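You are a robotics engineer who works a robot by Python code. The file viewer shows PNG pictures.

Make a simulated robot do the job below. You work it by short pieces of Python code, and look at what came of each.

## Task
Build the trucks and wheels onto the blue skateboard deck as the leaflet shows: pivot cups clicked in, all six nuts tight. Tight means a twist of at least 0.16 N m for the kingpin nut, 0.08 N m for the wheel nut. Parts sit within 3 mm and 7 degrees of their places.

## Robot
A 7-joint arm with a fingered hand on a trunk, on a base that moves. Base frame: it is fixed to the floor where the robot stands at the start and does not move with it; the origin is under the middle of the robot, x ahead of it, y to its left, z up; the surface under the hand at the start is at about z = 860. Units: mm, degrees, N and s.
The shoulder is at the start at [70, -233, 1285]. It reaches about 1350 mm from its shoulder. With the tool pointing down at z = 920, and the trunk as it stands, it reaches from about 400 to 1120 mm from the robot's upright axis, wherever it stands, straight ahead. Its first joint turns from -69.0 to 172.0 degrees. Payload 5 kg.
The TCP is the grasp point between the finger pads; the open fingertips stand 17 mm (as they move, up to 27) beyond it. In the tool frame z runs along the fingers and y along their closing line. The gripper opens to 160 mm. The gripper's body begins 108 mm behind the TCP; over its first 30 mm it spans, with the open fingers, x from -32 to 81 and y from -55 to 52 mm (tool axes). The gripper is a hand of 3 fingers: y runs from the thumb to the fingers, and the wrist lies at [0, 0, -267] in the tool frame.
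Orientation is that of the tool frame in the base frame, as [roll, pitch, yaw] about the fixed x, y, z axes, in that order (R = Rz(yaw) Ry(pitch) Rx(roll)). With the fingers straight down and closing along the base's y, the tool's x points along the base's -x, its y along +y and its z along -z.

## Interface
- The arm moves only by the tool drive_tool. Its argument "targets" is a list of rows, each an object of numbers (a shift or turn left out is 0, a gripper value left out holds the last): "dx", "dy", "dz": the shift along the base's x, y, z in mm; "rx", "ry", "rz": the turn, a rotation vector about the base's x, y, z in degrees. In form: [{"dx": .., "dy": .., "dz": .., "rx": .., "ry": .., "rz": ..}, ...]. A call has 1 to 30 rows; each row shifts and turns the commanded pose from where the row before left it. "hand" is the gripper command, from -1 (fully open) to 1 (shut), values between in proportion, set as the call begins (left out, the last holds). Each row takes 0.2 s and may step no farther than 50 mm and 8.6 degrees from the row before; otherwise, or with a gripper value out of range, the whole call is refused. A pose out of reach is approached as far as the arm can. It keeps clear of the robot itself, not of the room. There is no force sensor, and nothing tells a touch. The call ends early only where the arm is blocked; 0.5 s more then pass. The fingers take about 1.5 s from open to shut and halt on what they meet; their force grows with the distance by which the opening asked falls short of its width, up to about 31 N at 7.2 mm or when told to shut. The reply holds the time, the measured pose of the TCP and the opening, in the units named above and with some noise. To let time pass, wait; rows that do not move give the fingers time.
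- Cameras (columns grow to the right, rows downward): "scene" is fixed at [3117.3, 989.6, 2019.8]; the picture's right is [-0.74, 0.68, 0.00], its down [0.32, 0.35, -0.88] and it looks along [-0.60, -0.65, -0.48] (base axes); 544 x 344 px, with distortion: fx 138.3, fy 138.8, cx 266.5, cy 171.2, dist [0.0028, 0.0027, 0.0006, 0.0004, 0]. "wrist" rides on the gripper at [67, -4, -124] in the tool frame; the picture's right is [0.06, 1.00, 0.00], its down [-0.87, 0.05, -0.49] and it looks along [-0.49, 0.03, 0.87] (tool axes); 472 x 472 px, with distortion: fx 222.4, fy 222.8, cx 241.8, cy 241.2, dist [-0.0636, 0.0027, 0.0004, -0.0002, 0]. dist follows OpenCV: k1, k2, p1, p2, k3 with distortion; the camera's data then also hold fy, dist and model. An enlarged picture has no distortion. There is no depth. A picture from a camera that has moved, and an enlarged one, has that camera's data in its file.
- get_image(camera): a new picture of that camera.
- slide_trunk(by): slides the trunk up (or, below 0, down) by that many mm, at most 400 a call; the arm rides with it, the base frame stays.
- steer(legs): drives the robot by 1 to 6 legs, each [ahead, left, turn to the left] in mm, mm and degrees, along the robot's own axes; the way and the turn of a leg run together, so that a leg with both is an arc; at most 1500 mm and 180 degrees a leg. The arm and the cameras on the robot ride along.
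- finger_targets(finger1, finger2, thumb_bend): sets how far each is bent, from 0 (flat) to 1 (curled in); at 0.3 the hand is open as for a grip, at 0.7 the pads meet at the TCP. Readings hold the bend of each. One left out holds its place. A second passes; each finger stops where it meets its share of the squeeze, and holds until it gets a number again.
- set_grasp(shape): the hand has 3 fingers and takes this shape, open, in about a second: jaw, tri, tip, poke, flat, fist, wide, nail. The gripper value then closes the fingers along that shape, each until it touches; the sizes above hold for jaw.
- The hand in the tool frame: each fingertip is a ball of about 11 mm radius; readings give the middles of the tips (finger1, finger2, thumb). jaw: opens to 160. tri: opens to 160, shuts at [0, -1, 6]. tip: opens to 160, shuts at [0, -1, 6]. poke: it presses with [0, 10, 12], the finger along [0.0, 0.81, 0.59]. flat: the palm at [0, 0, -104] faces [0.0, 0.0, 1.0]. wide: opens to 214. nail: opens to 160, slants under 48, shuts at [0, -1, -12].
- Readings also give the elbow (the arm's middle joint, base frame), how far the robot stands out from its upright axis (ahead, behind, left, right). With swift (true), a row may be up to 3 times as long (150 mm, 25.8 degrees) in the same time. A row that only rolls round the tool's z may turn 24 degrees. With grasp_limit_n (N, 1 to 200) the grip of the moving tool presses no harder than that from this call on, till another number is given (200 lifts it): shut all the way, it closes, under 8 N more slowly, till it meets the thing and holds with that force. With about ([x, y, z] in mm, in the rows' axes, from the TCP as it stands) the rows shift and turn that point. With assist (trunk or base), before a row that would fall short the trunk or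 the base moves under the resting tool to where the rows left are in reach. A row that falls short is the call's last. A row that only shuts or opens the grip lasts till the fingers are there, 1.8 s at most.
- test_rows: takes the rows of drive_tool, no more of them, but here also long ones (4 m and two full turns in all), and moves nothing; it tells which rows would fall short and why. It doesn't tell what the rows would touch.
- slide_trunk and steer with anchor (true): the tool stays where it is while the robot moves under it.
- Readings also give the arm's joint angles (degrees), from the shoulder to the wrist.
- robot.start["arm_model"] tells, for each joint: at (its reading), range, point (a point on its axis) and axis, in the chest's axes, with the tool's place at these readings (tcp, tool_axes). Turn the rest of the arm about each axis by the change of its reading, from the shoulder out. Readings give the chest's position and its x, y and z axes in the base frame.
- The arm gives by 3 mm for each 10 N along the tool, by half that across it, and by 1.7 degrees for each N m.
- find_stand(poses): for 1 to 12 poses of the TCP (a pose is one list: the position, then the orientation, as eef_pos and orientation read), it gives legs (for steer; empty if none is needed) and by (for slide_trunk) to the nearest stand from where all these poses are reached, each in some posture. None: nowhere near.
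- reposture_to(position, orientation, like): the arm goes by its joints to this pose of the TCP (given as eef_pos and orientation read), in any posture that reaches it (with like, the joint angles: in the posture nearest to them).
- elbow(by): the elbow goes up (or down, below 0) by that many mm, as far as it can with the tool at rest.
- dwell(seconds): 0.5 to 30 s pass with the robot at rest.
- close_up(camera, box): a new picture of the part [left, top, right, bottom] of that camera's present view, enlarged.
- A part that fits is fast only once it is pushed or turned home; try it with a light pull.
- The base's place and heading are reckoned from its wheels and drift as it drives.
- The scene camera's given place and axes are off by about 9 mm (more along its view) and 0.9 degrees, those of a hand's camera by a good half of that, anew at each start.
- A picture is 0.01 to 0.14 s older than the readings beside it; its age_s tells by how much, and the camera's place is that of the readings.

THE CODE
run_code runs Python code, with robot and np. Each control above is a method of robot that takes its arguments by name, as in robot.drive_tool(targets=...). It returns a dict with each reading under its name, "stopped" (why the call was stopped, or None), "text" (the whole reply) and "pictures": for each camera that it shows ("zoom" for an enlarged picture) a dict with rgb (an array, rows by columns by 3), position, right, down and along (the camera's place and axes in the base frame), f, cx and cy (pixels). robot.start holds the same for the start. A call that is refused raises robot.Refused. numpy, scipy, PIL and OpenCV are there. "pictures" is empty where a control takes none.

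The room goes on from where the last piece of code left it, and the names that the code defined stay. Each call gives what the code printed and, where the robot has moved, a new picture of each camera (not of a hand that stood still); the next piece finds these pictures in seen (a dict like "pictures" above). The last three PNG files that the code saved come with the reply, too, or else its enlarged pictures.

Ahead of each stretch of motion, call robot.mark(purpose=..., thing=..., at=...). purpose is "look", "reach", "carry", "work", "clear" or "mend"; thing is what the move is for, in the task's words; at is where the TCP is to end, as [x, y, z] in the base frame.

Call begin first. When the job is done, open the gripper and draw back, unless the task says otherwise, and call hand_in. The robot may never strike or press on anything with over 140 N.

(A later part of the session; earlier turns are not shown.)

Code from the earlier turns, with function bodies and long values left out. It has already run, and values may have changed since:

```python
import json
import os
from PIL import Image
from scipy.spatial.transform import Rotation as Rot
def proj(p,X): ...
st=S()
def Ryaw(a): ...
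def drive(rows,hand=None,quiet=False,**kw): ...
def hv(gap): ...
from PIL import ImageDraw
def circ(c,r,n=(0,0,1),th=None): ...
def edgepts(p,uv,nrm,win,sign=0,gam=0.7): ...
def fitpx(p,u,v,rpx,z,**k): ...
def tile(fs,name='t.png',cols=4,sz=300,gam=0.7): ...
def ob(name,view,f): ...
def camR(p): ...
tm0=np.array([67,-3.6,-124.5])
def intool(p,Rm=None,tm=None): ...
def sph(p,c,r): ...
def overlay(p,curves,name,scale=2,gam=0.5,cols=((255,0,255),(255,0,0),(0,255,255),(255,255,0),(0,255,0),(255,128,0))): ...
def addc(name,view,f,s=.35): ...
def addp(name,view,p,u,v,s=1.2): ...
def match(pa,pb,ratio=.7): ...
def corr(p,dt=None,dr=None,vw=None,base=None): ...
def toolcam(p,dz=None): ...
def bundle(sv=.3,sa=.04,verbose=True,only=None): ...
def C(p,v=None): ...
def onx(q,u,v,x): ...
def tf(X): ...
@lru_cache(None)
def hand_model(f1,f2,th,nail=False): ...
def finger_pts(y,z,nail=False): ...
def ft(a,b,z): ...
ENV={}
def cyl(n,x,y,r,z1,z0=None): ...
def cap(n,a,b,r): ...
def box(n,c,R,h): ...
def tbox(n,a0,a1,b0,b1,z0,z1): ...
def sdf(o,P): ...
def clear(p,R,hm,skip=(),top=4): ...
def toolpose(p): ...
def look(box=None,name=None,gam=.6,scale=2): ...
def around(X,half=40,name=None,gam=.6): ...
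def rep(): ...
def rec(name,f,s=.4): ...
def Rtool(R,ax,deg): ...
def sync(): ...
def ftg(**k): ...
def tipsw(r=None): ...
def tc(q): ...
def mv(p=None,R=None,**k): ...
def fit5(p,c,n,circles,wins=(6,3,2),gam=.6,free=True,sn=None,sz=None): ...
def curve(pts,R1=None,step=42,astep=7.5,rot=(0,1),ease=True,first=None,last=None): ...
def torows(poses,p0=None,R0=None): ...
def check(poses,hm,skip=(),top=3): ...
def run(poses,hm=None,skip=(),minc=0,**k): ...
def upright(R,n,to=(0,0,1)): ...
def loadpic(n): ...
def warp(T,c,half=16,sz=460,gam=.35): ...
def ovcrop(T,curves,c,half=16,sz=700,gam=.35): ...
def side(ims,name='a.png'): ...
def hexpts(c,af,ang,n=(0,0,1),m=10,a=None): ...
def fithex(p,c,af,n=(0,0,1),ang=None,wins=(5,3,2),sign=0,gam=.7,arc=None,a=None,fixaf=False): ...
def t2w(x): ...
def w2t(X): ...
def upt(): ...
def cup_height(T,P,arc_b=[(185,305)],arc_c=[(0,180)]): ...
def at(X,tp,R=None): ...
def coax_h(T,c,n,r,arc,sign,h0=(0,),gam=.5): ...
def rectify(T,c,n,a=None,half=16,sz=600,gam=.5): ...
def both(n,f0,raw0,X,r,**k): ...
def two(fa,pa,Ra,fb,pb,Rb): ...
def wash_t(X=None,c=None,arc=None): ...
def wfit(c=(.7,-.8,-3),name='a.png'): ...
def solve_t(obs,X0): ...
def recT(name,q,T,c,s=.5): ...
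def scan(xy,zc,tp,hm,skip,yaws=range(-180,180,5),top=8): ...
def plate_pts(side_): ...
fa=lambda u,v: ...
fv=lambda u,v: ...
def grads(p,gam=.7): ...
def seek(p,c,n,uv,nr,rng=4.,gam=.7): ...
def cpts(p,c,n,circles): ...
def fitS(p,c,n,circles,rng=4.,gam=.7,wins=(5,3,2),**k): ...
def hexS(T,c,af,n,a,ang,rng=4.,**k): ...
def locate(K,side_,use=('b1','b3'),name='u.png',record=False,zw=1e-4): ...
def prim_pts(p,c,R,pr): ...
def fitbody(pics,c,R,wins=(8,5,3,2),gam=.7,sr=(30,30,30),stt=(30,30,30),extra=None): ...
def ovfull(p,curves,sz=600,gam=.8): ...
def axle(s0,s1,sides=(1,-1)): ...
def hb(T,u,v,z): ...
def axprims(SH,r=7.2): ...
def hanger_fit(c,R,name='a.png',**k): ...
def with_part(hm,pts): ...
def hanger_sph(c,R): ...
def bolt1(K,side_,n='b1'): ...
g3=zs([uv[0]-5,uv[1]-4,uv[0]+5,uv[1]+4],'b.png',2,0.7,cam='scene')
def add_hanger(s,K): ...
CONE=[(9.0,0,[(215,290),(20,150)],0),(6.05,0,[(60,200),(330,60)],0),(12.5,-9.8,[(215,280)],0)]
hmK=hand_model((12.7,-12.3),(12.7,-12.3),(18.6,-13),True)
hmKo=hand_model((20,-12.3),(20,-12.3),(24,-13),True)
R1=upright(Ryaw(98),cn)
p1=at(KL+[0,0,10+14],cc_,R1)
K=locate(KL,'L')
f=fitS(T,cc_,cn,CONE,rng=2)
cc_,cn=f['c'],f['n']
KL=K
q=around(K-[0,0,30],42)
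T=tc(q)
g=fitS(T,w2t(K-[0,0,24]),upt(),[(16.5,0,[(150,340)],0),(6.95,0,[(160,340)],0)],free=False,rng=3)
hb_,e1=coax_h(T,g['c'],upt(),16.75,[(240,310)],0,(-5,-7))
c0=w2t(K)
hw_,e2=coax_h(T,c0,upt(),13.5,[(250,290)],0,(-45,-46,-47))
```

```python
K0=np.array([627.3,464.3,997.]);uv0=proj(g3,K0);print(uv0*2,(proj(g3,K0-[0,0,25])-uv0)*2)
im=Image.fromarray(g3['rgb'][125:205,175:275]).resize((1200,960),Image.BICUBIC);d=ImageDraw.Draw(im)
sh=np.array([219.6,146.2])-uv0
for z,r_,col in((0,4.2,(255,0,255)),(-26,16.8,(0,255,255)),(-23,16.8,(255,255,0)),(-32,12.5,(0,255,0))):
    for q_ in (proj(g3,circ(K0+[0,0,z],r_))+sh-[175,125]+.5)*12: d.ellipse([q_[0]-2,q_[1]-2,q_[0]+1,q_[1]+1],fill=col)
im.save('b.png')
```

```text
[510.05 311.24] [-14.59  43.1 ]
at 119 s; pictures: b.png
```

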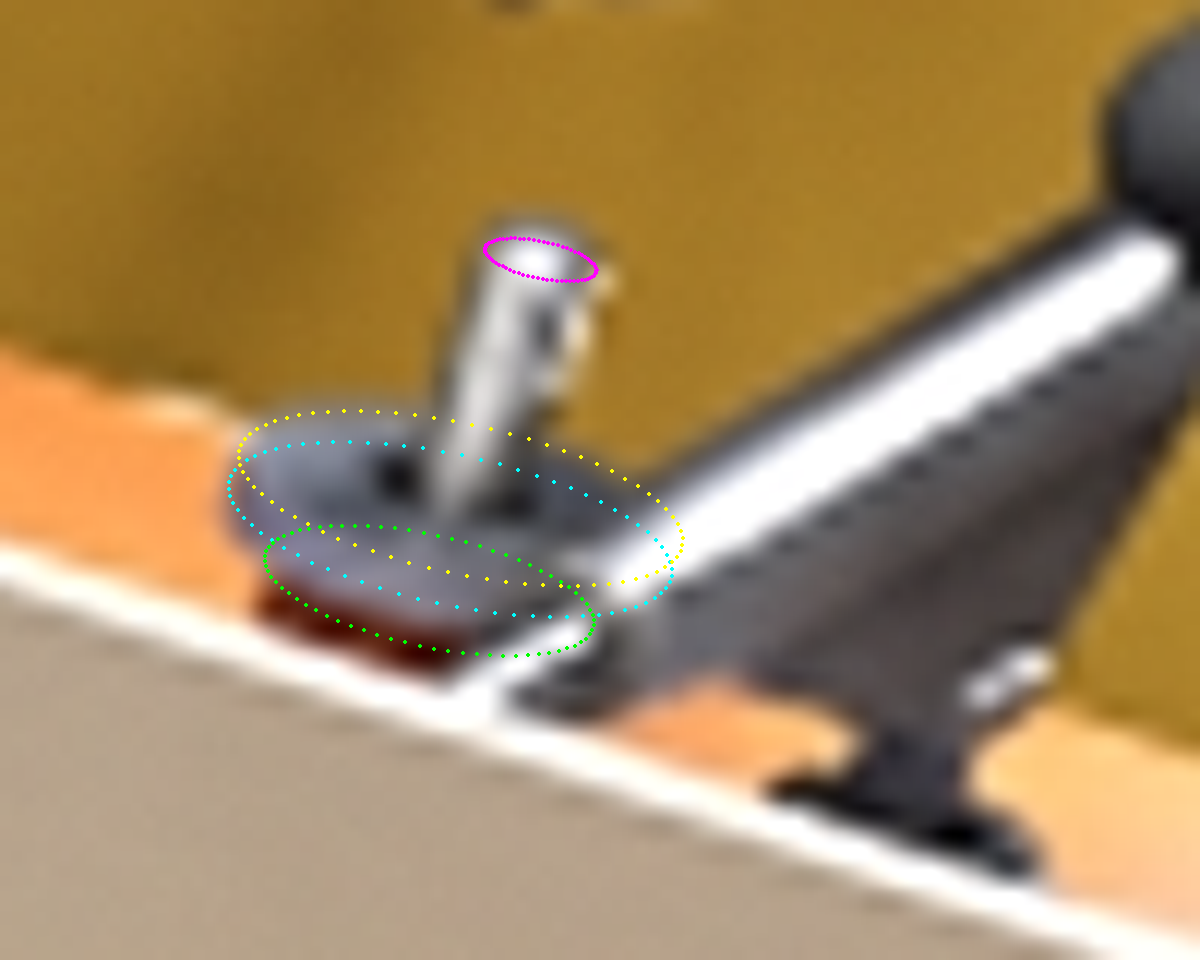

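```python
def zooms_at(pos):
    out=[]
    for x in sorted(os.listdir('pics'),key=lambda s:int(s.split('_')[0])):
        if x.endswith('zoom.json'):
            d=json.load(open('pics/'+x))
            if np.allclose(d['position'],pos,atol=.01): out.append(x[:-5])
    return out
ent=[e for e in st.log if np.allclose(e[0],[651.68,494.29,1046.17],atol=.02)][-1]
allz=[(x[:-5],json.load(open('pics/'+x))) for x in sorted(os.listdir('pics'),key=lambda s:int(s.split('_')[0])) if x.endswith('zoom.json')]
want=ent[0]+ent[1].apply(tm0);zz=[n for n,d in allz if np.linalg.norm(np.array(d['position'])-want)<3.5];print(zz)
now=(st.p.copy(),st.R);rayB=(t2w(T['position'])-K,t2w(g['c'])-K)
st.p,st.R=ent[0].copy(),ent[1]
try:
    Ko=np.array([626.81,463.23,998.6]);P_=[toolcam(loadpic(n)) for n in zz[-6:]]
    Tz=[p for p in P_ if abs(p['cx']-236)<900 and np.all(abs(proj(p,w2t(Ko-[0,0,25]))-236)<40)][0]
    go_=fitS(Tz,w2t(Ko-[0,0,25]),upt(),[(16.8,0,[(150,215),(235,330)],0),(7.05,0,[(190,60)],0)],free=False,rng=3)
    ko=fitS(Tz,w2t(Ko),upt(),[(4.75,-1,[(30,210)],0)],free=False,rng=3,sz=.02)
    bo=hexS(Tz,w2t(Ko+plate_pts('L')['b1']),7.9,upt(),st.R.inv().apply([1,0,0]),25,wins=(4,2,1.5),fixaf=True)
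    print('pin',t2w(ko['c'])-Ko,'bolt',t2w(bo['c'])-Ko-plate_pts('L')['b1'],'ring',t2w(go_['c'])-Ko,go_['res'])
    rayA=(t2w(Tz['position'])-Ko,t2w(go_['c'])-Ko)
    side([ovfull(Tz,go_['curves']+ko['curves']+bo['curves'],900)],'b.png')
finally: st.p,st.R=now
A=np.c_[rayA[1]-rayA[0],-(rayB[1]-rayB[0])];s=np.linalg.lstsq(A,rayB[0]-rayA[0],rcond=None)[0];print(rayA[0]+s[0]*(rayA[1]-rayA[0]),rayB[0]+s[1]*(rayB[1]-rayB[0]))
```

```text
['429_zoom', '431_zoom', '433_zoom', '435_zoom', '437_zoom', '439_zoom']
pin [-0.2   0.41 -0.  ] bolt [ 0.16 -0.06 -0.  ] ring [  0.53  -1.14 -27.55] 0.21572558909560102
[ -0.02  -0.6  -24.57] [ -0.15  -0.66 -24.59]
at 119 s; pictures: b.png
```

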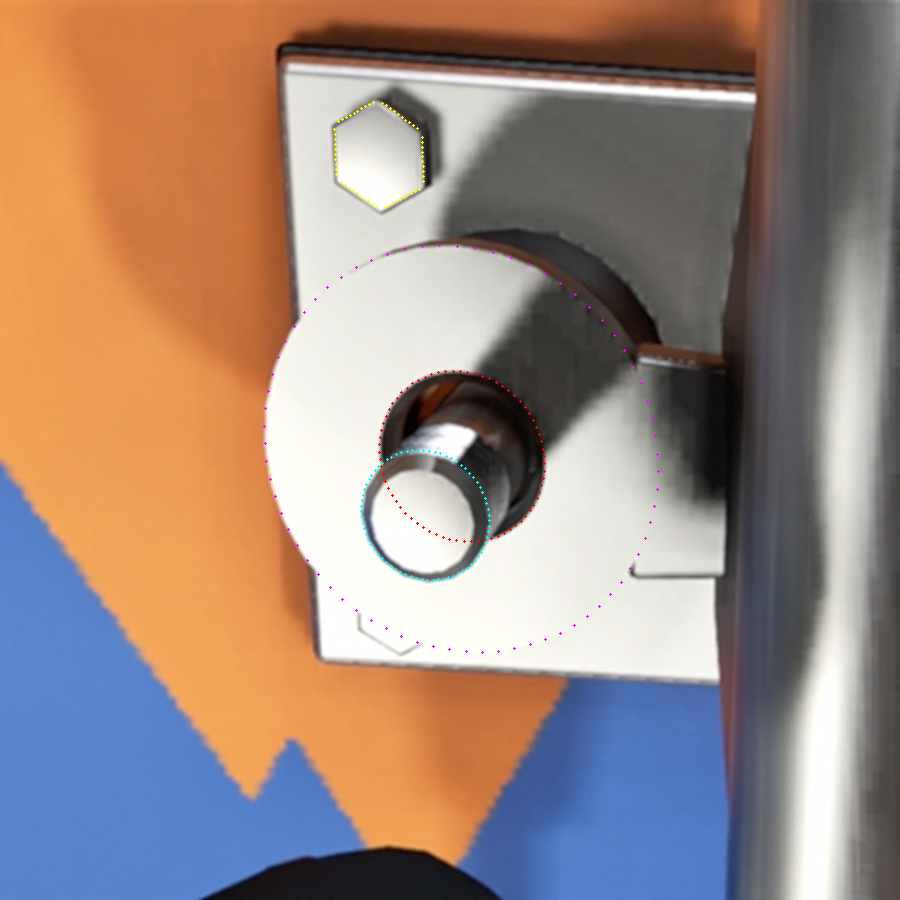

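```python
ent=[e for e in st.log if np.allclose(e[0],[630.91,461.85,1028.03],atol=.02)][-1]
want=ent[0]+ent[1].apply(tm0);zz=[n for n,d in allz if np.linalg.norm(np.array(d['position'])-want)<3.5];print(zz)
now=(st.p.copy(),st.R);st.p,st.R=ent[0].copy(),ent[1]
try:
    Tz=toolcam(loadpic(zz[-1]));Ko=np.array([627.7,464,997.]);obs=[]
    for n in('b1','b3','b2','b4'):
        bo=hexS(Tz,w2t(Ko+plate_pts('L')[n]),7.9,upt(),st.R.inv().apply([1,0,0]),25,wins=(4,2,1.5),fixaf=True);obs.append((Tz,bo['c'],plate_pts('L')[n]))
    Ko,res=solve_t(obs,Ko);print(Ko,res)
    bb=fitS(Tz,w2t(Ko-[0,0,32]),upt(),[(12.5,-.7,[(120,420-360)],0),(6.05,0,[(170,10)],0)],free=False,rng=3);print('bush top free',t2w(bb['c'])-Ko,bb['res'])
    hs=[coax_h(Tz,w2t(Ko),upt(),r_,[(220,320)],0,h0) for r_,h0 in((12.5,(-32,-33)),(12.5,(-44,-45)),(13.5,(-46,-47)),(13.5,(-55,-56)))];print(hs)
    side([ovcrop(Tz,[proj(Tz,circ(w2t(Ko)+h*upt(),r_,upt())) for (h,e),r_ in zip(hs,(12.5,12.5,13.5,13.5))],w2t(Ko-[0,0,38]),22,900,.9)],'b.png')
finally: st.p,st.R=now
```

```text
['325_zoom']
[628.18 464.3  997.9 ] [0.32, 0.13, 0.33, 0.31]
bush top free [  0.29   0.87 -30.96] 0.1495582243807102
Traceback (most recent call last):
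  File "code108", line 11, in <module>
    hs=[coax_h(Tz,w2t(Ko),upt(),r_,[(220,320)],0,h0) for r_,h0 in((12.5,(-32,-33)),(12.5,(-44,-45)),(13.5,(-46,-47)),(13.5,(-55,-56)))];print(hs)
        ~~~~~~^^^^^^^^^^^^^^^^^^^^^^^^^^^^^^^^^^^^^^
  File "code55", line 13, in coax_h
    s=least_squares(f,[h],loss='cauchy',f_scale=.08);h=s.x[0]
  File "code55", line 12, in f
    def f(v): cc=c+v[0]*n;return np.linalg.norm(o+D*(((cc-o)@n)/(D@n))[:,None]-cc,axis=1)-r
                                                                 ~^~
ValueError: matmul: Input operand 1 has a mismatch in its core dimension 0, with gufunc signature (n?,k),(k,m?)->(n?,m?) (size 3 is different from 0)
at 119 s; pictures: none, as the robot has not moved
```

```python
R1=upright(Rot.from_euler('z',2,degrees=True)*st.R,cn)
run(curve([at(KL+[0,0,10+2],cc_,R1)],R1,step=8,last=4))
K=locate(KL,'L',name=None)
q=around(t2w(cc_),45);T=tc(q);f=fitS(T,cc_,cn,CONE,rng=2);foot=t2w(f['c']-10*f['n']);print('in tool',f['c'],f['n'],f['res'],'foot',foot,st.R.apply(f['n']))
side([ovcrop(T,f['curves']+[proj(T,circ(w2t(K),3.8,upt()))],f['c'],18,700,.8)],'a.png')
```

```text
t 119.4 cmd [ 627.99  464.84 1000.18] meas-cmd [-0.71  1.2   0.68] rot [ 0.08 -0.01 -0.4 ] gap 7.8 q [107, -4, -117, 100, -59, 12, 3] 
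b1 40 25.2 ; b3 44 25.1 ; kingpin top [628.2  463.85 996.77] [0.14, 0.14]
in tool [ 1.32 -0.68 -9.54] [-0.02  0.01 -1.  ] 0.382742949893244 foot [629.01 463.51 999.71] [-0.    0.01  1.  ]
at 119 s; pictures: scene, wrist, a.png
```

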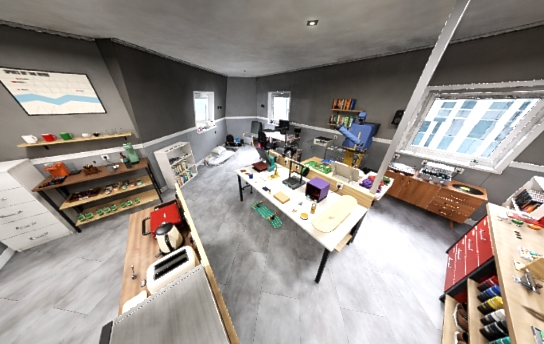

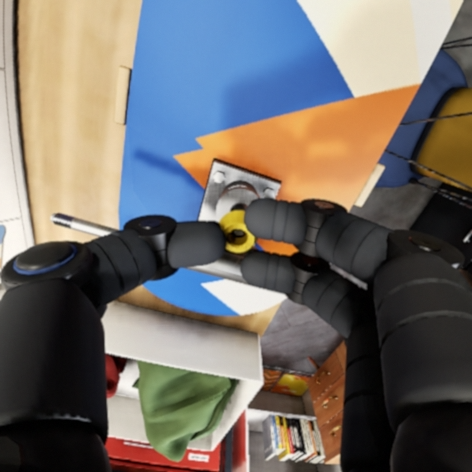

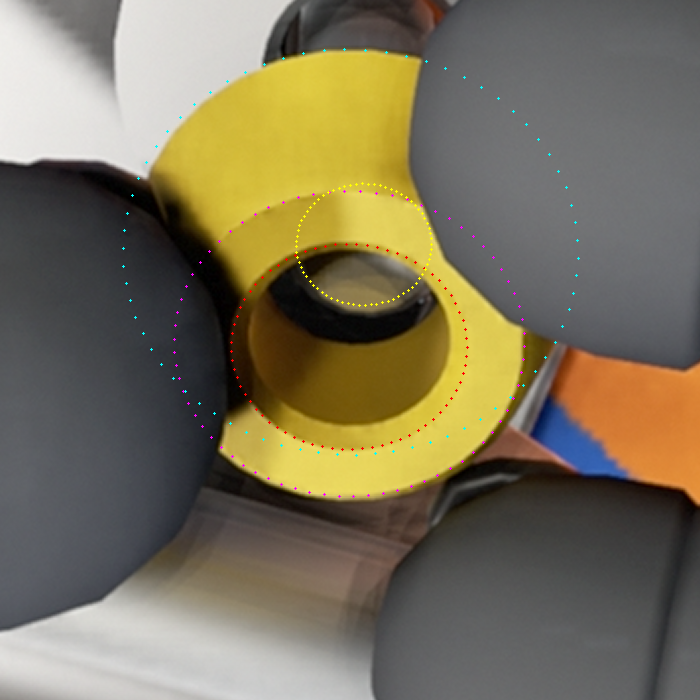

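```python
KL=K;p0=st.p+np.r_[(K-foot)[:2],0]
run([(p0-[0,0,d],st.R) for d in(1,3,5,7.5,10,13)])
q=around(t2w(cc_),45);T=tc(q);im1=ovcrop(T,[],cc_,22,600,.8);f=fitS(T,cc_,cn,[CONE[0],CONE[2]],rng=2,sn=2);print('in tool',f['c'],f['n'],f['res'])
side([im1],'a.png')
```

```text
t 121.1 cmd [627.18 465.18 987.18] meas-cmd [0.43 2.43 0.46] rot [ 0.16 -0.07 -0.39] gap 2.9 q [107, -4, -118, 100, -58, 12, 4] 
in tool [  2.68  -2.64 -10.08] [-0.06 -0.03 -1.  ] 1.1136179334208314
at 121 s; pictures: scene, wrist, a.png
```

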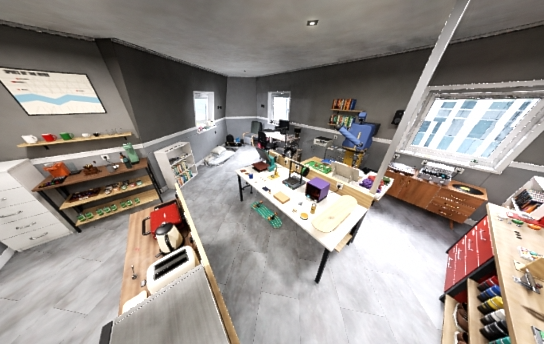

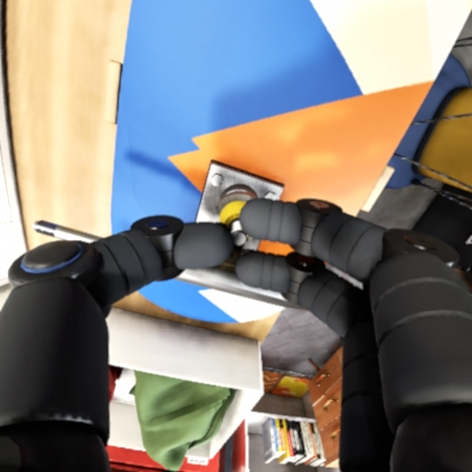

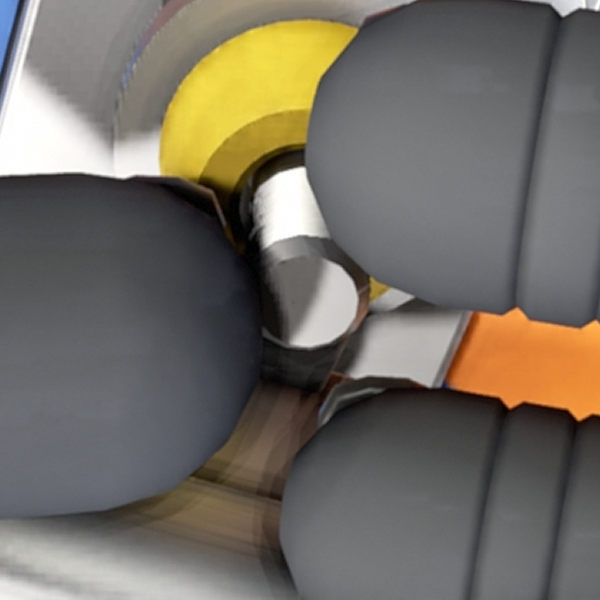

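```python
robot.mark(purpose='clear',thing='yellow cone bushing',at=[627,465,1025])
r=drive([{}],hand=hv(22),quiet=True)
run(curve([st.p+[0,0,40]],first=10,last=25),hand=hv(33))
K=locate(KL,'L',name=None)
q=around(K-[0,0,20],42);T=tc(q)
g=fitS(T,w2t(K-[0,0,14.5]),upt(),[(9.0,0,[(150,30)],0),(6.05,0,[(170,10)],0),(12.5,-9.8,[(170,350)],0)],free=False,rng=3);print('cone top rel',t2w(g['c'])-K,g['res'])
side([ovcrop(T,g['curves'],g['c']+[3,0,0],24,900,.9)])
```

```text
t 123.0 cmd [ 627.18  465.18 1027.18] meas-cmd [-0.69 -0.3   0.5 ] rot [-0.05  0.18 -0.43] gap 31.2 q [109, -3, -116, 101, -60, 14, 4] 
b1 38 24.1 ; b3 43 24.8 ; kingpin top [629.01 464.35 996.2 ] [0.11, 0.11]
cone top rel [  0.06  -0.93 -11.93] 0.2983946645512191
at 123 s; pictures: scene, wrist, a.png
```

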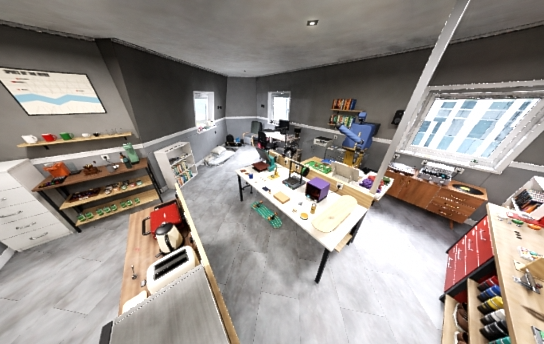

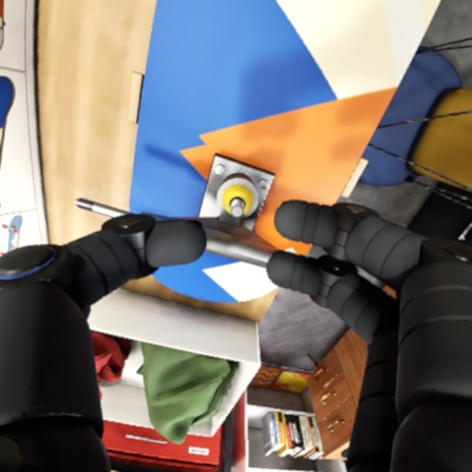

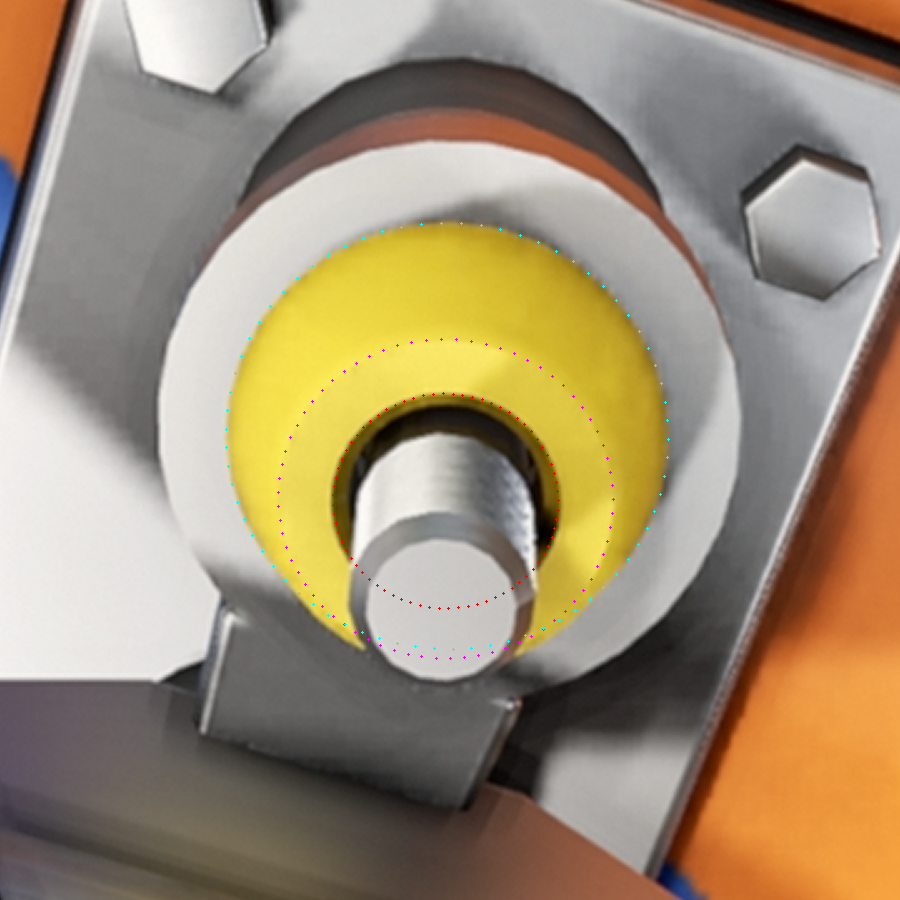

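```python
cyl('stackL',*KL[:2],12.5,983,940)
hmN=hand_model((28.5,-12.3),(28.5,-12.3),(29.5,-12.3),True);hmNc=hand_model((14.5,-12),(14.5,-12),(21.5,-13),True)
def scan2(xy,zc,tp,hms,skip,top=5,yaws=range(-180,180,3)):
    out=[]
    for yaw in yaws:
        R=Ryaw(yaw);p=np.r_[xy,zc]-R.apply(tp);c=min(clear(p,R,hm,list(skip)+['floor','bench'],1)[0] for hm in hms);out.append((c[0],yaw,c[1],c[2]))
    return sorted(out,reverse=True)[:top]
print('D',scan2([759.3,50.7],868,[0,0,0],[hmN,hmNc],['knutB']))
print('B',scan2([812,-217.7],870,[0,0,0],[hmN,hmNc],[]))
for xy in([830,-200],[835,-190],[845,-180],[790,-180],[780,-175],[800,-170]): print(xy,scan2(xy,870,[0,0,0],[hmN,hmNc],[],3))
```

```text
D [(3.4, -177, 'wheelB', 'th1'), (3.1, -174, 'wheelA', 'f12'), (1.7, -171, 'wheelA', 'f12'), (0.6, -180, 'wheelB', 'th1'), (0.0, -168, 'wheelA', 'f12')]
B [(-3.1, -78, 'wnutA', 'th2'), (-3.1, -84, 'wnutA', 'th2'), (-3.2, -81, 'wnutA', 'th2'), (-3.4, -87, 'wallR', 'f22'), (-3.6, -75, 'wallR', 'th2')]
[830, -200] [(14.0, 69, 'wallR', 'th1'), (13.9, -93, 'wnutA', 'th1'), (12.5, 72, 'wnutA', 'f12')]
[835, -190] [(23.8, 69, 'wallR', 'th1'), (23.0, -93, 'wnutA', 'th1'), (22.6, -96, 'wallR', 'f21')]
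[845, -180] [(28.2, 72, 'wheelC', 'th1'), (28.1, 69, 'toolstem', 'f21'), (27.4, 66, 'toolstem', 'f21')]
[790, -180] [(19.0, -75, 'wallN', 'th1'), (18.1, -72, 'wnutA', 'th2'), (18.1, -78, 'wallN', 'th1')]
[780, -175] [(15.6, -57, 'wallR', 'th1'), (15.5, -60, 'wallN', 'th1'), (14.0, -63, 'wallN', 'th1')]
[800, -170] [(25.8, -81, 'wallN', 'th1'), (25.2, -84, 'wallN', 'th1'), (24.8, -78, 'toolbar', 'f11')]
at 123 s; pictures: none, as the robot has not moved
```

```python
hmS=hand_model((12,6),(12,6),(12.5,4.7));tpT=np.array([0,-12.5,4.7])
out=[]
for tilt in(-16,-22):
  for yaw in range(-180,180,10):
    R=Rtool(Ryaw(yaw),[1,0,0],tilt);z=(R.apply([[15,12,6],tpT]))[:,2]
    cB_=min(clear(at([*xy,881.5],tpT,R),R,hmS,['floor','bench'],1)[0] for xy in([812,-217.7],[828,-202]))
    cA_=min(clear(at([*xy,881.5],tpT,R),R,hmS,['floor','bench'],1)[0] for xy in([736.4,-204.3],[760,-190],[783,-176]))
    out.append((min(cB_[0],cA_[0]),tilt,yaw,round(z[0]-z[1],1),cB_,cA_))
for o in sorted(out,reverse=True)[:8]: print(o)
print(sorted([(o[4],o[1],o[2]) for o in out],reverse=True)[:6]);print(sorted([(o[5],o[1],o[2]) for o in out],reverse=True)[:6])
```

```text
(1.4, -16, -70, np.float64(5.5), (2.6, 'wallR', 'th1'), (1.4, 'wallN', 'th1'))
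(0.5, -16, -60, np.float64(5.5), (0.5, 'wallR', 'th1'), (2.7, 'wallN', 'th1'))
(0.3, -16, -80, np.float64(5.5), (1.7, 'wallR', 'f22'), (0.3, 'wnutA', 'f22'))
(-0.7, -16, -50, np.float64(5.5), (-0.7, 'wallR', 'th1'), (2.4, 'wallR', 'th1'))
(-1.4, -22, -70, np.float64(8.0), (0.3, 'wallR', 'th1'), (-1.4, 'wallN', 'th1'))
(-1.7, -16, -40, np.float64(5.5), (-1.7, 'wallR', 'th2'), (0.8, 'wallR', 'th1'))
(-2.2, -22, 80, np.float64(8.0), (-1.1, 'wallR', 'f12'), (-2.2, 'wallN', 'f12'))
(-2.2, -22, -60, np.float64(8.0), (-2.2, 'wallR', 'th1'), (0.1, 'wallN', 'th1'))
[((2.6, 'wallR', 'th1'), -16, -70), ((2.6, 'wallR', 'f22'), -22, -80), ((2.6, 'wallR', 'f12'), -22, 70), ((2.4, 'wnutA', 'f12'), -16, 60), ((1.7, 'wallR', 'f22'), -16, -80), ((1.7, 'wallR', 'f12'), -16, 70)]
[((2.7, 'wallN', 'th1'), -16, -60), ((2.4, 'wallR', 'th1'), -16, -50), ((1.4, 'wallN', 'th1'), -16, -70), ((0.8, 'wallR', 'th1'), -16, -40), ((0.3, 'wnutA', 'f22'), -16, -80), ((0.1, 'wallN', 'th1'), -22, -60)]
at 123 s; pictures: none, as the robot has not moved
```

```python
RA=Rtool(Ryaw(-60),[1,0,0],-13);RB=Rtool(Ryaw(-70),[1,0,0],-13)
WA=np.array([736.4,-204.3,871.3]);WB=np.array([812,-217.7,871.4])
pa_=at(WA+[0,0,11+38],tpT,RA)
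robot.mark(purpose='reach',thing='washer (slide it clear of the tray wall)',at=pa_.tolist())
r=robot.set_grasp(shape='jaw');st.last=r
run(curve([[690,330,1050],[745,-100,1000],pa_],RA,rot=(.05,.95),last=12),hmS,minc=5,hand=hv(1.5),grasp_limit_n=200)
print(st.last['fingertips'])
WF=[(13.45,0,None,0),(5.35,0,None,0)];ims=[]
def wloc(W,circles=WF,rng=6,**k):
    q=around(W,45);T=tc(q);f=fitS(T,w2t(W),upt(),circles,free=False,rng=rng,**k);print('washer',t2w(f['c']),'tool',f['c'],round(f['res'],2));ims.append(ovcrop(T,f['curves'],f['c'],24,500,.7));return t2w(f['c'])
WA=wloc(WA);WB=wloc(WB);side(ims)
```

```text
clear [(16.6, 'kingL', 'f22', 0), (17.9, 'hbodyL', 'f22', 0), (19.9, 'hmidL', 'f22', 0)] 25
t 129.5 cmd [ 746.03 -198.74  927.69] meas-cmd [-1.32  0.2  -0.94] rot [ 0.14  0.14 -0.25] gap 6.3 q [98, 63, -119, 104, -56, -4, 100] 
[[14.9, 13.0, 6.9], [-15.0, 9.7, 5.6], [-0.4, -18.1, 4.8]]
washer [ 736.2  -204.35  868.85] tool [  0.06 -24.27  54.78] 0.22
washer [ 811.94 -217.05  865.99] tool [-48.81  32.82  70.9 ] 0.79
at 130 s; pictures: scene, wrist, a.png
```

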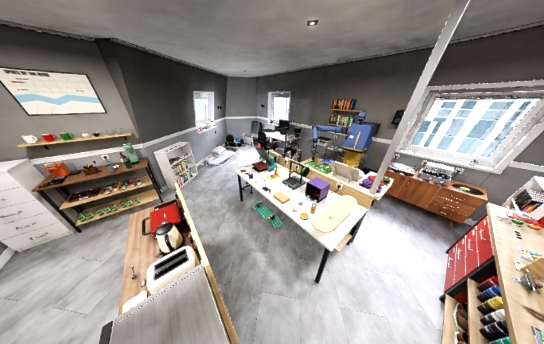

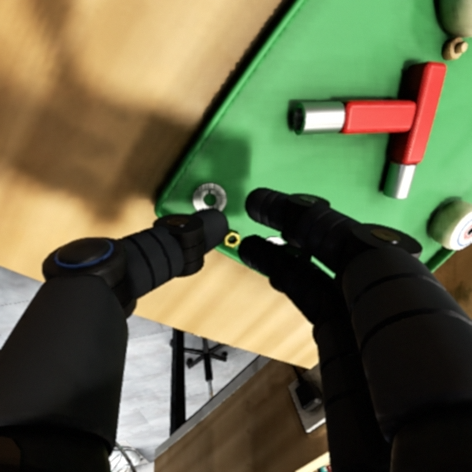

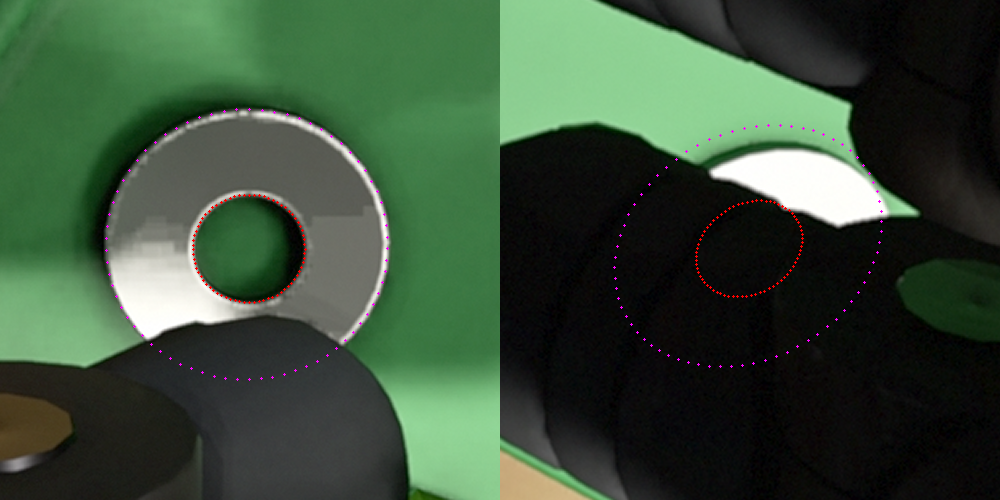

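```python
tpT=np.array([-.2,-18,4.8]);WB=np.array([812,-217.7,869.5])
run(curve([at([*WA[:2],888],tpT,RA)],step=15,last=6));print(st.last['fingertips'])
tpT=np.array(st.last['fingertips'][2])*[0,1,1];hmS=hand_model((13,6),(10,6),(round(-tpT[1]),4.7))
robot.mark(purpose='work',thing='washer (slide it clear of the tray wall)',at=at([784,-177,879],tpT,RA).tolist())
P0=np.r_[WA[:2],879.];P1=np.array([784,-177,879.])
poses=[(at(P0+[0,0,3],tpT,RA),RA),(at(P0,tpT,RA),RA)]+[(at(P0+(P1-P0)*s,tpT,RA),RA) for s in(.06,.2,.4,.6,.8,.94,1)]+[(at(P1+[0,0,d],tpT,RA),RA) for d in(5,14)]
print(check(poses,hmS,['floor','bench']))
run(poses+[(at([798,-197,902],tpT,RB),RB),(at([*WB[:2],902],tpT,RB),RB)])
ims=[];WA=wloc(np.r_[P1[:2],869.5],rng=8);WB=wloc(WB,[(13.45,0,[(140,40)],0),(5.35,0,[(180,360)],0)]);side(ims);print(st.last['fingertips'])
```

```text
t 130.7 cmd [ 750.35 -195.95  896.73] meas-cmd [-0.79 -0.46  0.57] rot [ 0.01  0.09 -0.07] gap 0.0 q [96, 62, -120, 103, -53, -5, 99] 
[[14.7, 3.1, 4.3], [-15.2, 3.5, 3.5], [-0.5, -4.6, 1.9]]
[(-0.0, 'wallN', 'th1', 1), (0.5, 'wnutA', 'f22', 2), (2.4, 'wallR', 'th1', 1)]
t 134.1 cmd [ 815.81 -216.31  904.89] meas-cmd [-1.86  0.46  0.6 ] rot [ 0.05 -0.14 -0.2 ] gap 0.0 q [95, 58, -118, 94, -54, -3, 106] 
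washer [ 788.34 -173.58  860.96] tool [ 49.55 -20.79  40.28] 0.27
washer [ 811.59 -216.29  871.49] tool [  1.46 -11.37  31.65] 0.25
[[14.7, 3.1, 4.3], [-15.2, 3.5, 3.5], [-0.5, -4.6, 1.9]]
at 134 s; pictures: scene, wrist, a.png
```

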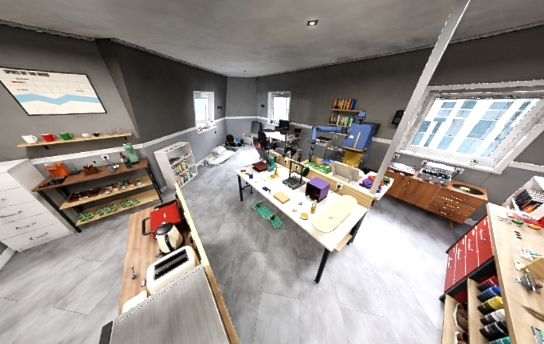

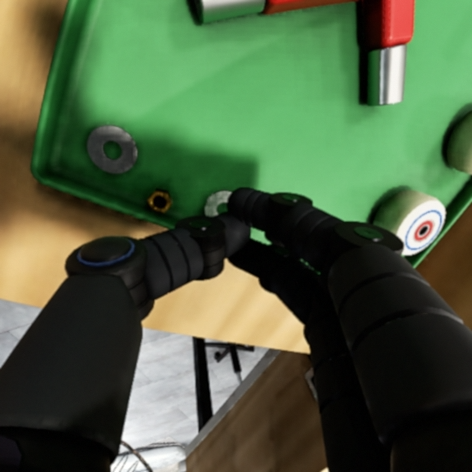

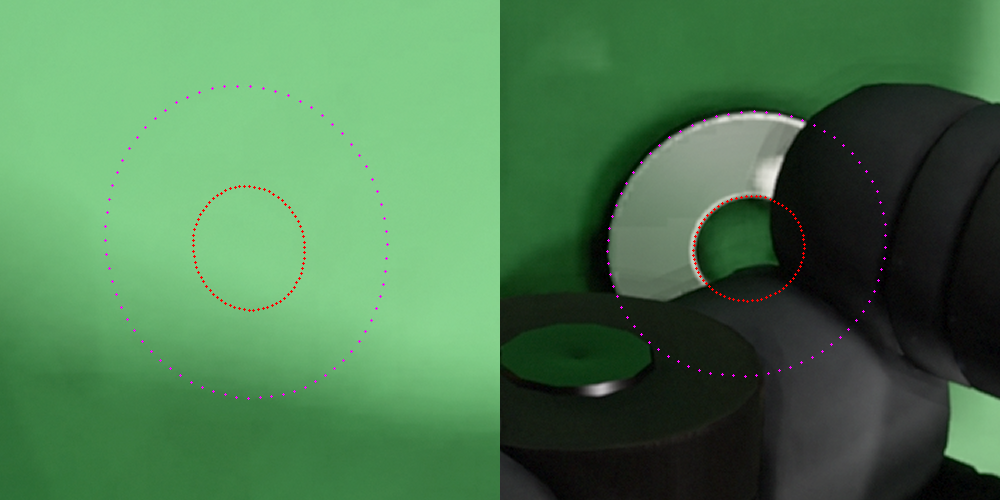

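```python
robot.mark(purpose='mend',thing='washer (slide it clear of the tray wall)',at=[835,-198,888])
ims=[];WA=wloc(np.array([740,-202,869.5]),rng=10);WB=np.array([811.8,-216.9,870])
tpT=np.array([0,-17,4.7]);hmS=hand_model((16,6),(16,6),(17,4.7))
run([(at([*WB[:2],898],tpT,RB),RB),(at([*WB[:2],894],tpT,RB),RB),(at([*WB[:2],891],tpT,RB),RB)],hand=hv(10))
r=robot.dwell(seconds=.5);st.last=r;print(r['fingertips'],tipsw())
WB=wloc(WB,[(13.45,0,[(190,60)],0),(5.35,0,[(200,340)],0)]);side(ims)
```

```text
washer [ 736.08 -203.71  869.61] tool [ 39.11 -76.74  18.49] 0.47
t 135.1 cmd [ 826.37 -211.6   899.4 ] meas-cmd [-1.64 -0.1  -1.46] rot [-0.03 -0.12 -0.39] gap 9.0 q [94, 56, -118, 92, -53, -3, 106] 
[[14.7, 14.7, 6.1], [-14.7, 14.9, 6.0], [-0.1, -16.4, 4.3]] [[ 834.7  -192.22  895.33]
 [ 844.73 -219.85  895.52]
 [ 810.76 -216.48  890.06]]
washer [ 811.18 -216.92  871.75] tool [  0.2  -21.91  23.32] 0.34
at 136 s; pictures: scene, wrist, a.png
```

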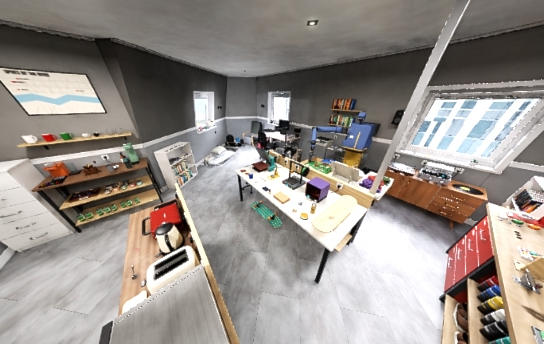

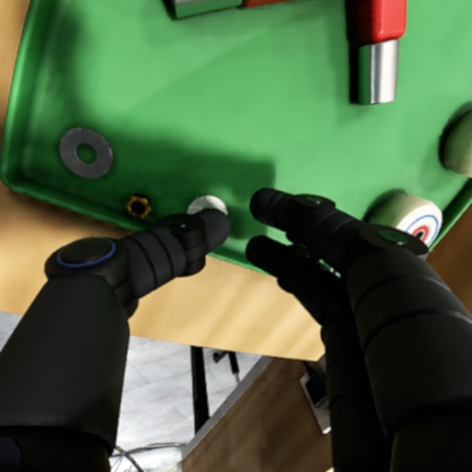

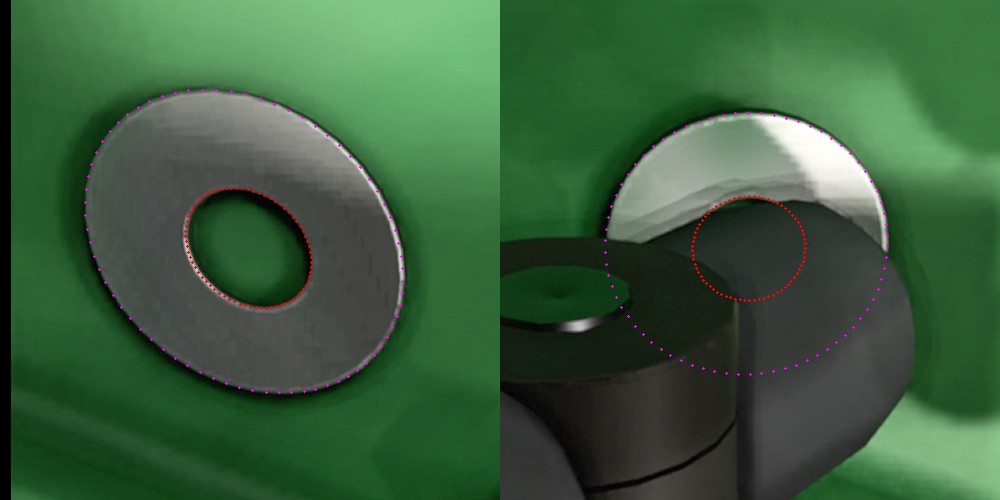

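```python
tpT=np.array([0,-16.5,4.4]);P0=np.r_[WB[:2],879.];P1=np.array([829,-199,879.])
robot.mark(purpose='work',thing='washer (slide it clear of the tray wall)',at=at(P1,tpT,RB).tolist())
run([(at(P0+[0,0,d],tpT,RB),RB) for d in(6,2.5,0)]+[(at(P0+(P1-P0)*s,tpT,RB),RB) for s in(0,.1,.35,.65,.9,1)])
print(st.last['fingertips'],tipsw())
q=around(P1,60,'a.png',.7)
```

```text
t 137.9 cmd [ 843.18 -193.84  887.  ] meas-cmd [-2.51 -1.74  1.99] rot [-0.12  0.24 -0.17] gap 9.5 q [94, 53, -119, 90, -53, -2, 107] 
[[14.7, 14.7, 6.1], [-14.7, 14.9, 6.0], [0.1, -18.1, 5.8]] [[ 850.44 -176.44  886.28]
 [ 860.57 -204.04  886.43]
 [ 825.23 -201.05  879.34]]
at 138 s; pictures: scene, wrist, a.png
```

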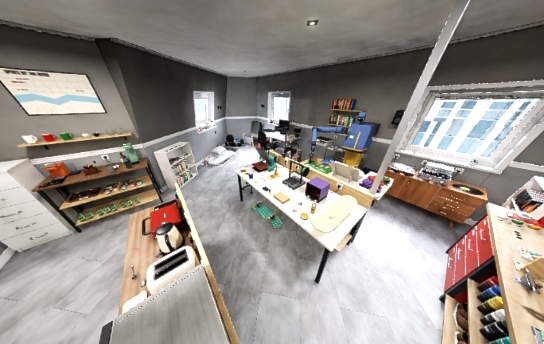

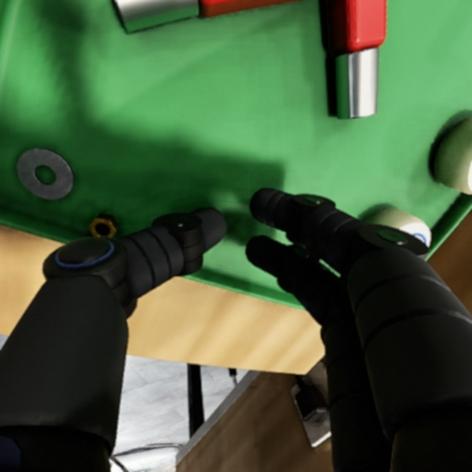

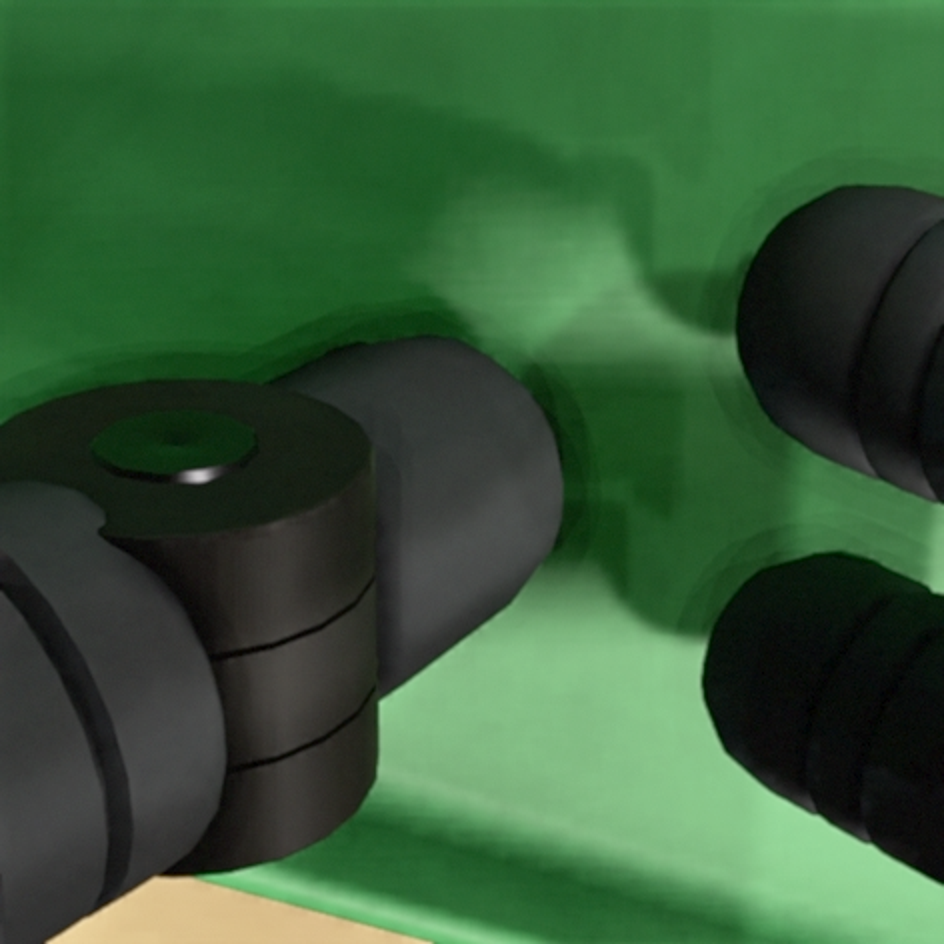

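```python
robot.mark(purpose='mend',thing='washer (slide it clear of the tray wall)',at=[835,-200,925])
run([(st.p+[0,0,10],st.R),(st.p+[-4,-3,25],st.R),(st.p+[-8,-6,36],st.R)],hand=hv(34))
q=around([815,-213,870],60,'a.png',.7)
ims=[];WB2=wloc(np.array([815,-213,870.5]),rng=10)
```

```text
t 139.1 cmd [ 835.18 -199.84  923.  ] meas-cmd [-0.73 -1.49 -0.24] rot [ 0.19 -0.04 -0.28] gap 34.1 q [96, 56, -117, 93, -55, -2, 107] 
washer [ 810.1  -217.7   871.11] tool [ -8.2  -40.58  43.88] 0.16
at 139 s; pictures: scene, wrist, a.png
```

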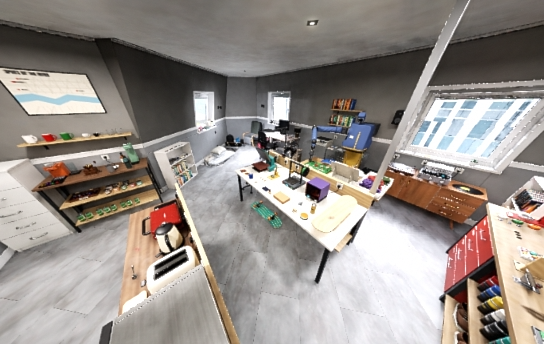

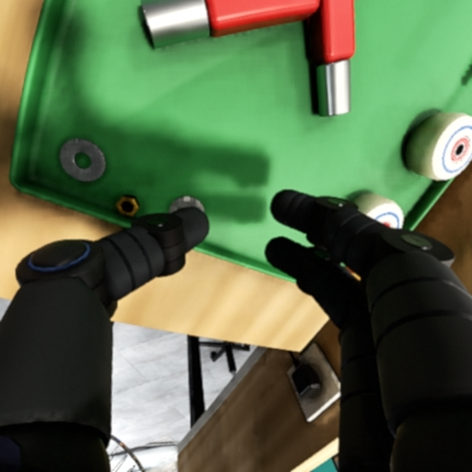

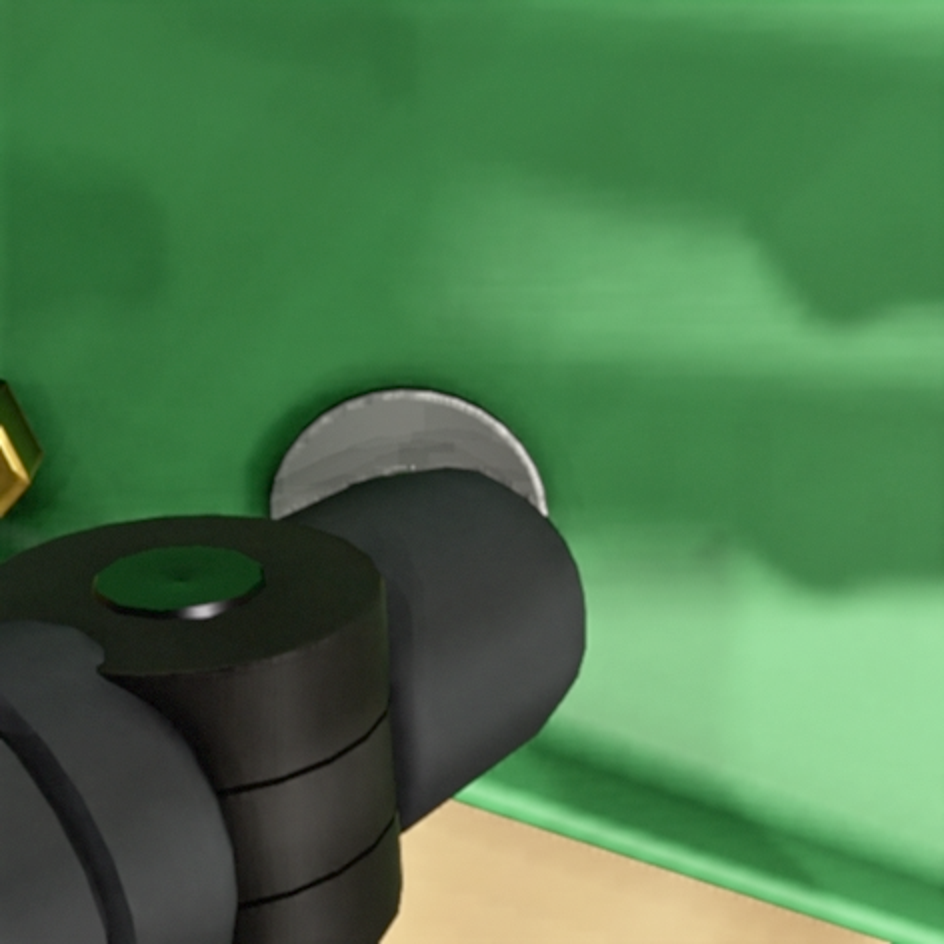

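```python
hmO=hand_model((90,5.6),(90,5.6),(92,4.8));tpO=np.array([0,-92,4.8]);RO=Rtool(Ryaw(-68),[1,0,0],-14)
WB=np.array([810.8,-217.3,871.]);P0=np.r_[WB[:2],880.];P1=np.array([830,-198,880.])
print(clear(at(P0,tpO,RO),RO,hmO,['floor','bench']),clear(at(P1,tpO,RO),RO,hmO,['floor','bench']),clear(at([736,-204,880],tpO,RO),RO,hmO,['floor','bench']))
run(curve([st.p+[25,10,22],at(P0+[0,0,30],tpO,RO)],RO,step=20),hand=-1)
print(st.last['fingertips'])
ims=[];WB=wloc(WB,[(13.45,0,[(190,60)],0),(5.35,0,[(200,340)],0)]);side(ims,'b.png')
```

```text
[(9.7, 'wallR', 'th2'), (11.3, 'wheelC', 'f22'), (24.1, 'wnutA', 'th2'), (24.6, 'wheelD', 'f12')] [(11.7, 'wheelD', 'f12'), (16.3, 'wheelC', 'f22'), (30.6, 'wallR', 'th2'), (36.7, 'wallF', 'f22')] [(16.4, 'wallR', 'th2'), (19.0, 'wallN', 'th2'), (20.6, 'wnutA', 'th2'), (26.8, 'toolbar', 'f12')]
t 140.4 cmd [ 892.49 -184.29  936.91] meas-cmd [-1.53  0.37 -1.88] rot [ 0.3   0.18 -0.13] gap 158.7 q [98, 50, -119, 86, -54, 3, 105] 
[[14.9, 90.1, 5.9], [-15.5, 88.8, 6.0], [-0.2, -89.4, 6.5]]
washer [ 810.55 -218.23  872.75] tool [  -0.77 -101.58   40.8 ] 0.44
at 140 s; pictures: scene, wrist, b.png
```

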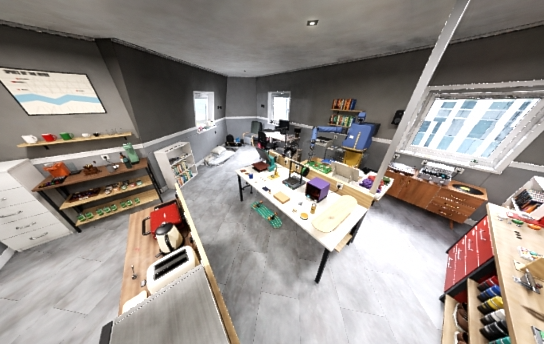

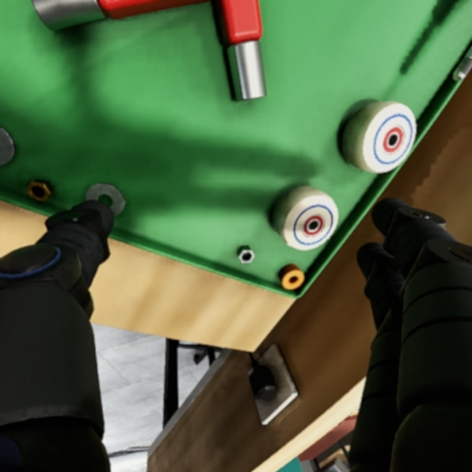

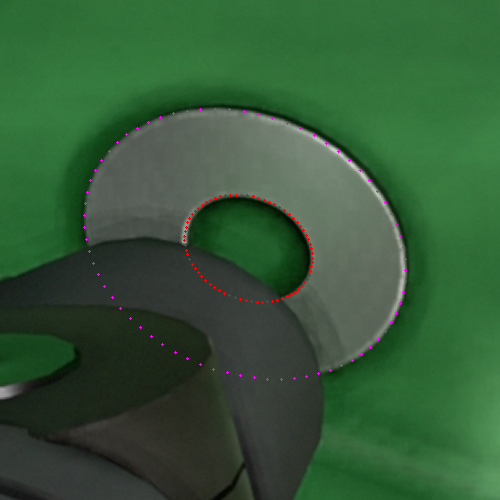

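```python
q=around([997,-237,883],40);T=tc(q);fb=fitS(T,w2t([997,-237,883.3]),upt(),[(12.5,-.7,[(20,200)],0),(6.05,0,None,0)],free=False,rng=8,sz=.05);print('bushB',t2w(fb['c']),fb['res']);imb=ovcrop(T,fb['curves'],fb['c'],30,600,.7)
P0=np.r_[WB[:2],880.];P1=np.array([830,-199,880.])
robot.mark(purpose='work',thing='washer (slide it clear of the tray wall)',at=at(P1,tpO,RO).tolist())
run([(at(P0+[0,0,d],tpO,RO),RO) for d in(18,8,3,0)]+[(at(P0+(P1-P0)*s,tpO,RO),RO) for s in(0,.1,.35,.65,.9,1)])
print(st.last['fingertips'],tipsw())
q=around(P1-[0,0,8],50);side([imb,ovfull(q,[],600,.6)])
```

```text
bushB [ 994.52 -234.79  887.31] 0.19453140343845388
t 142.8 cmd [ 911.69 -165.99  906.91] meas-cmd [-1.6  -0.99  0.55] rot [ 0.08  0.03 -0.12] gap 159.9 q [96, 47, -120, 83, -52, 3, 106] 
[[14.9, 90.1, 5.9], [-15.5, 88.8, 6.0], [0.4, -91.7, 5.3]] [[ 987.   -120.07  923.56]
 [ 997.18 -148.74  923.1 ]
 [ 828.55 -199.26  880.15]]
at 143 s; pictures: scene, wrist, a.png
```

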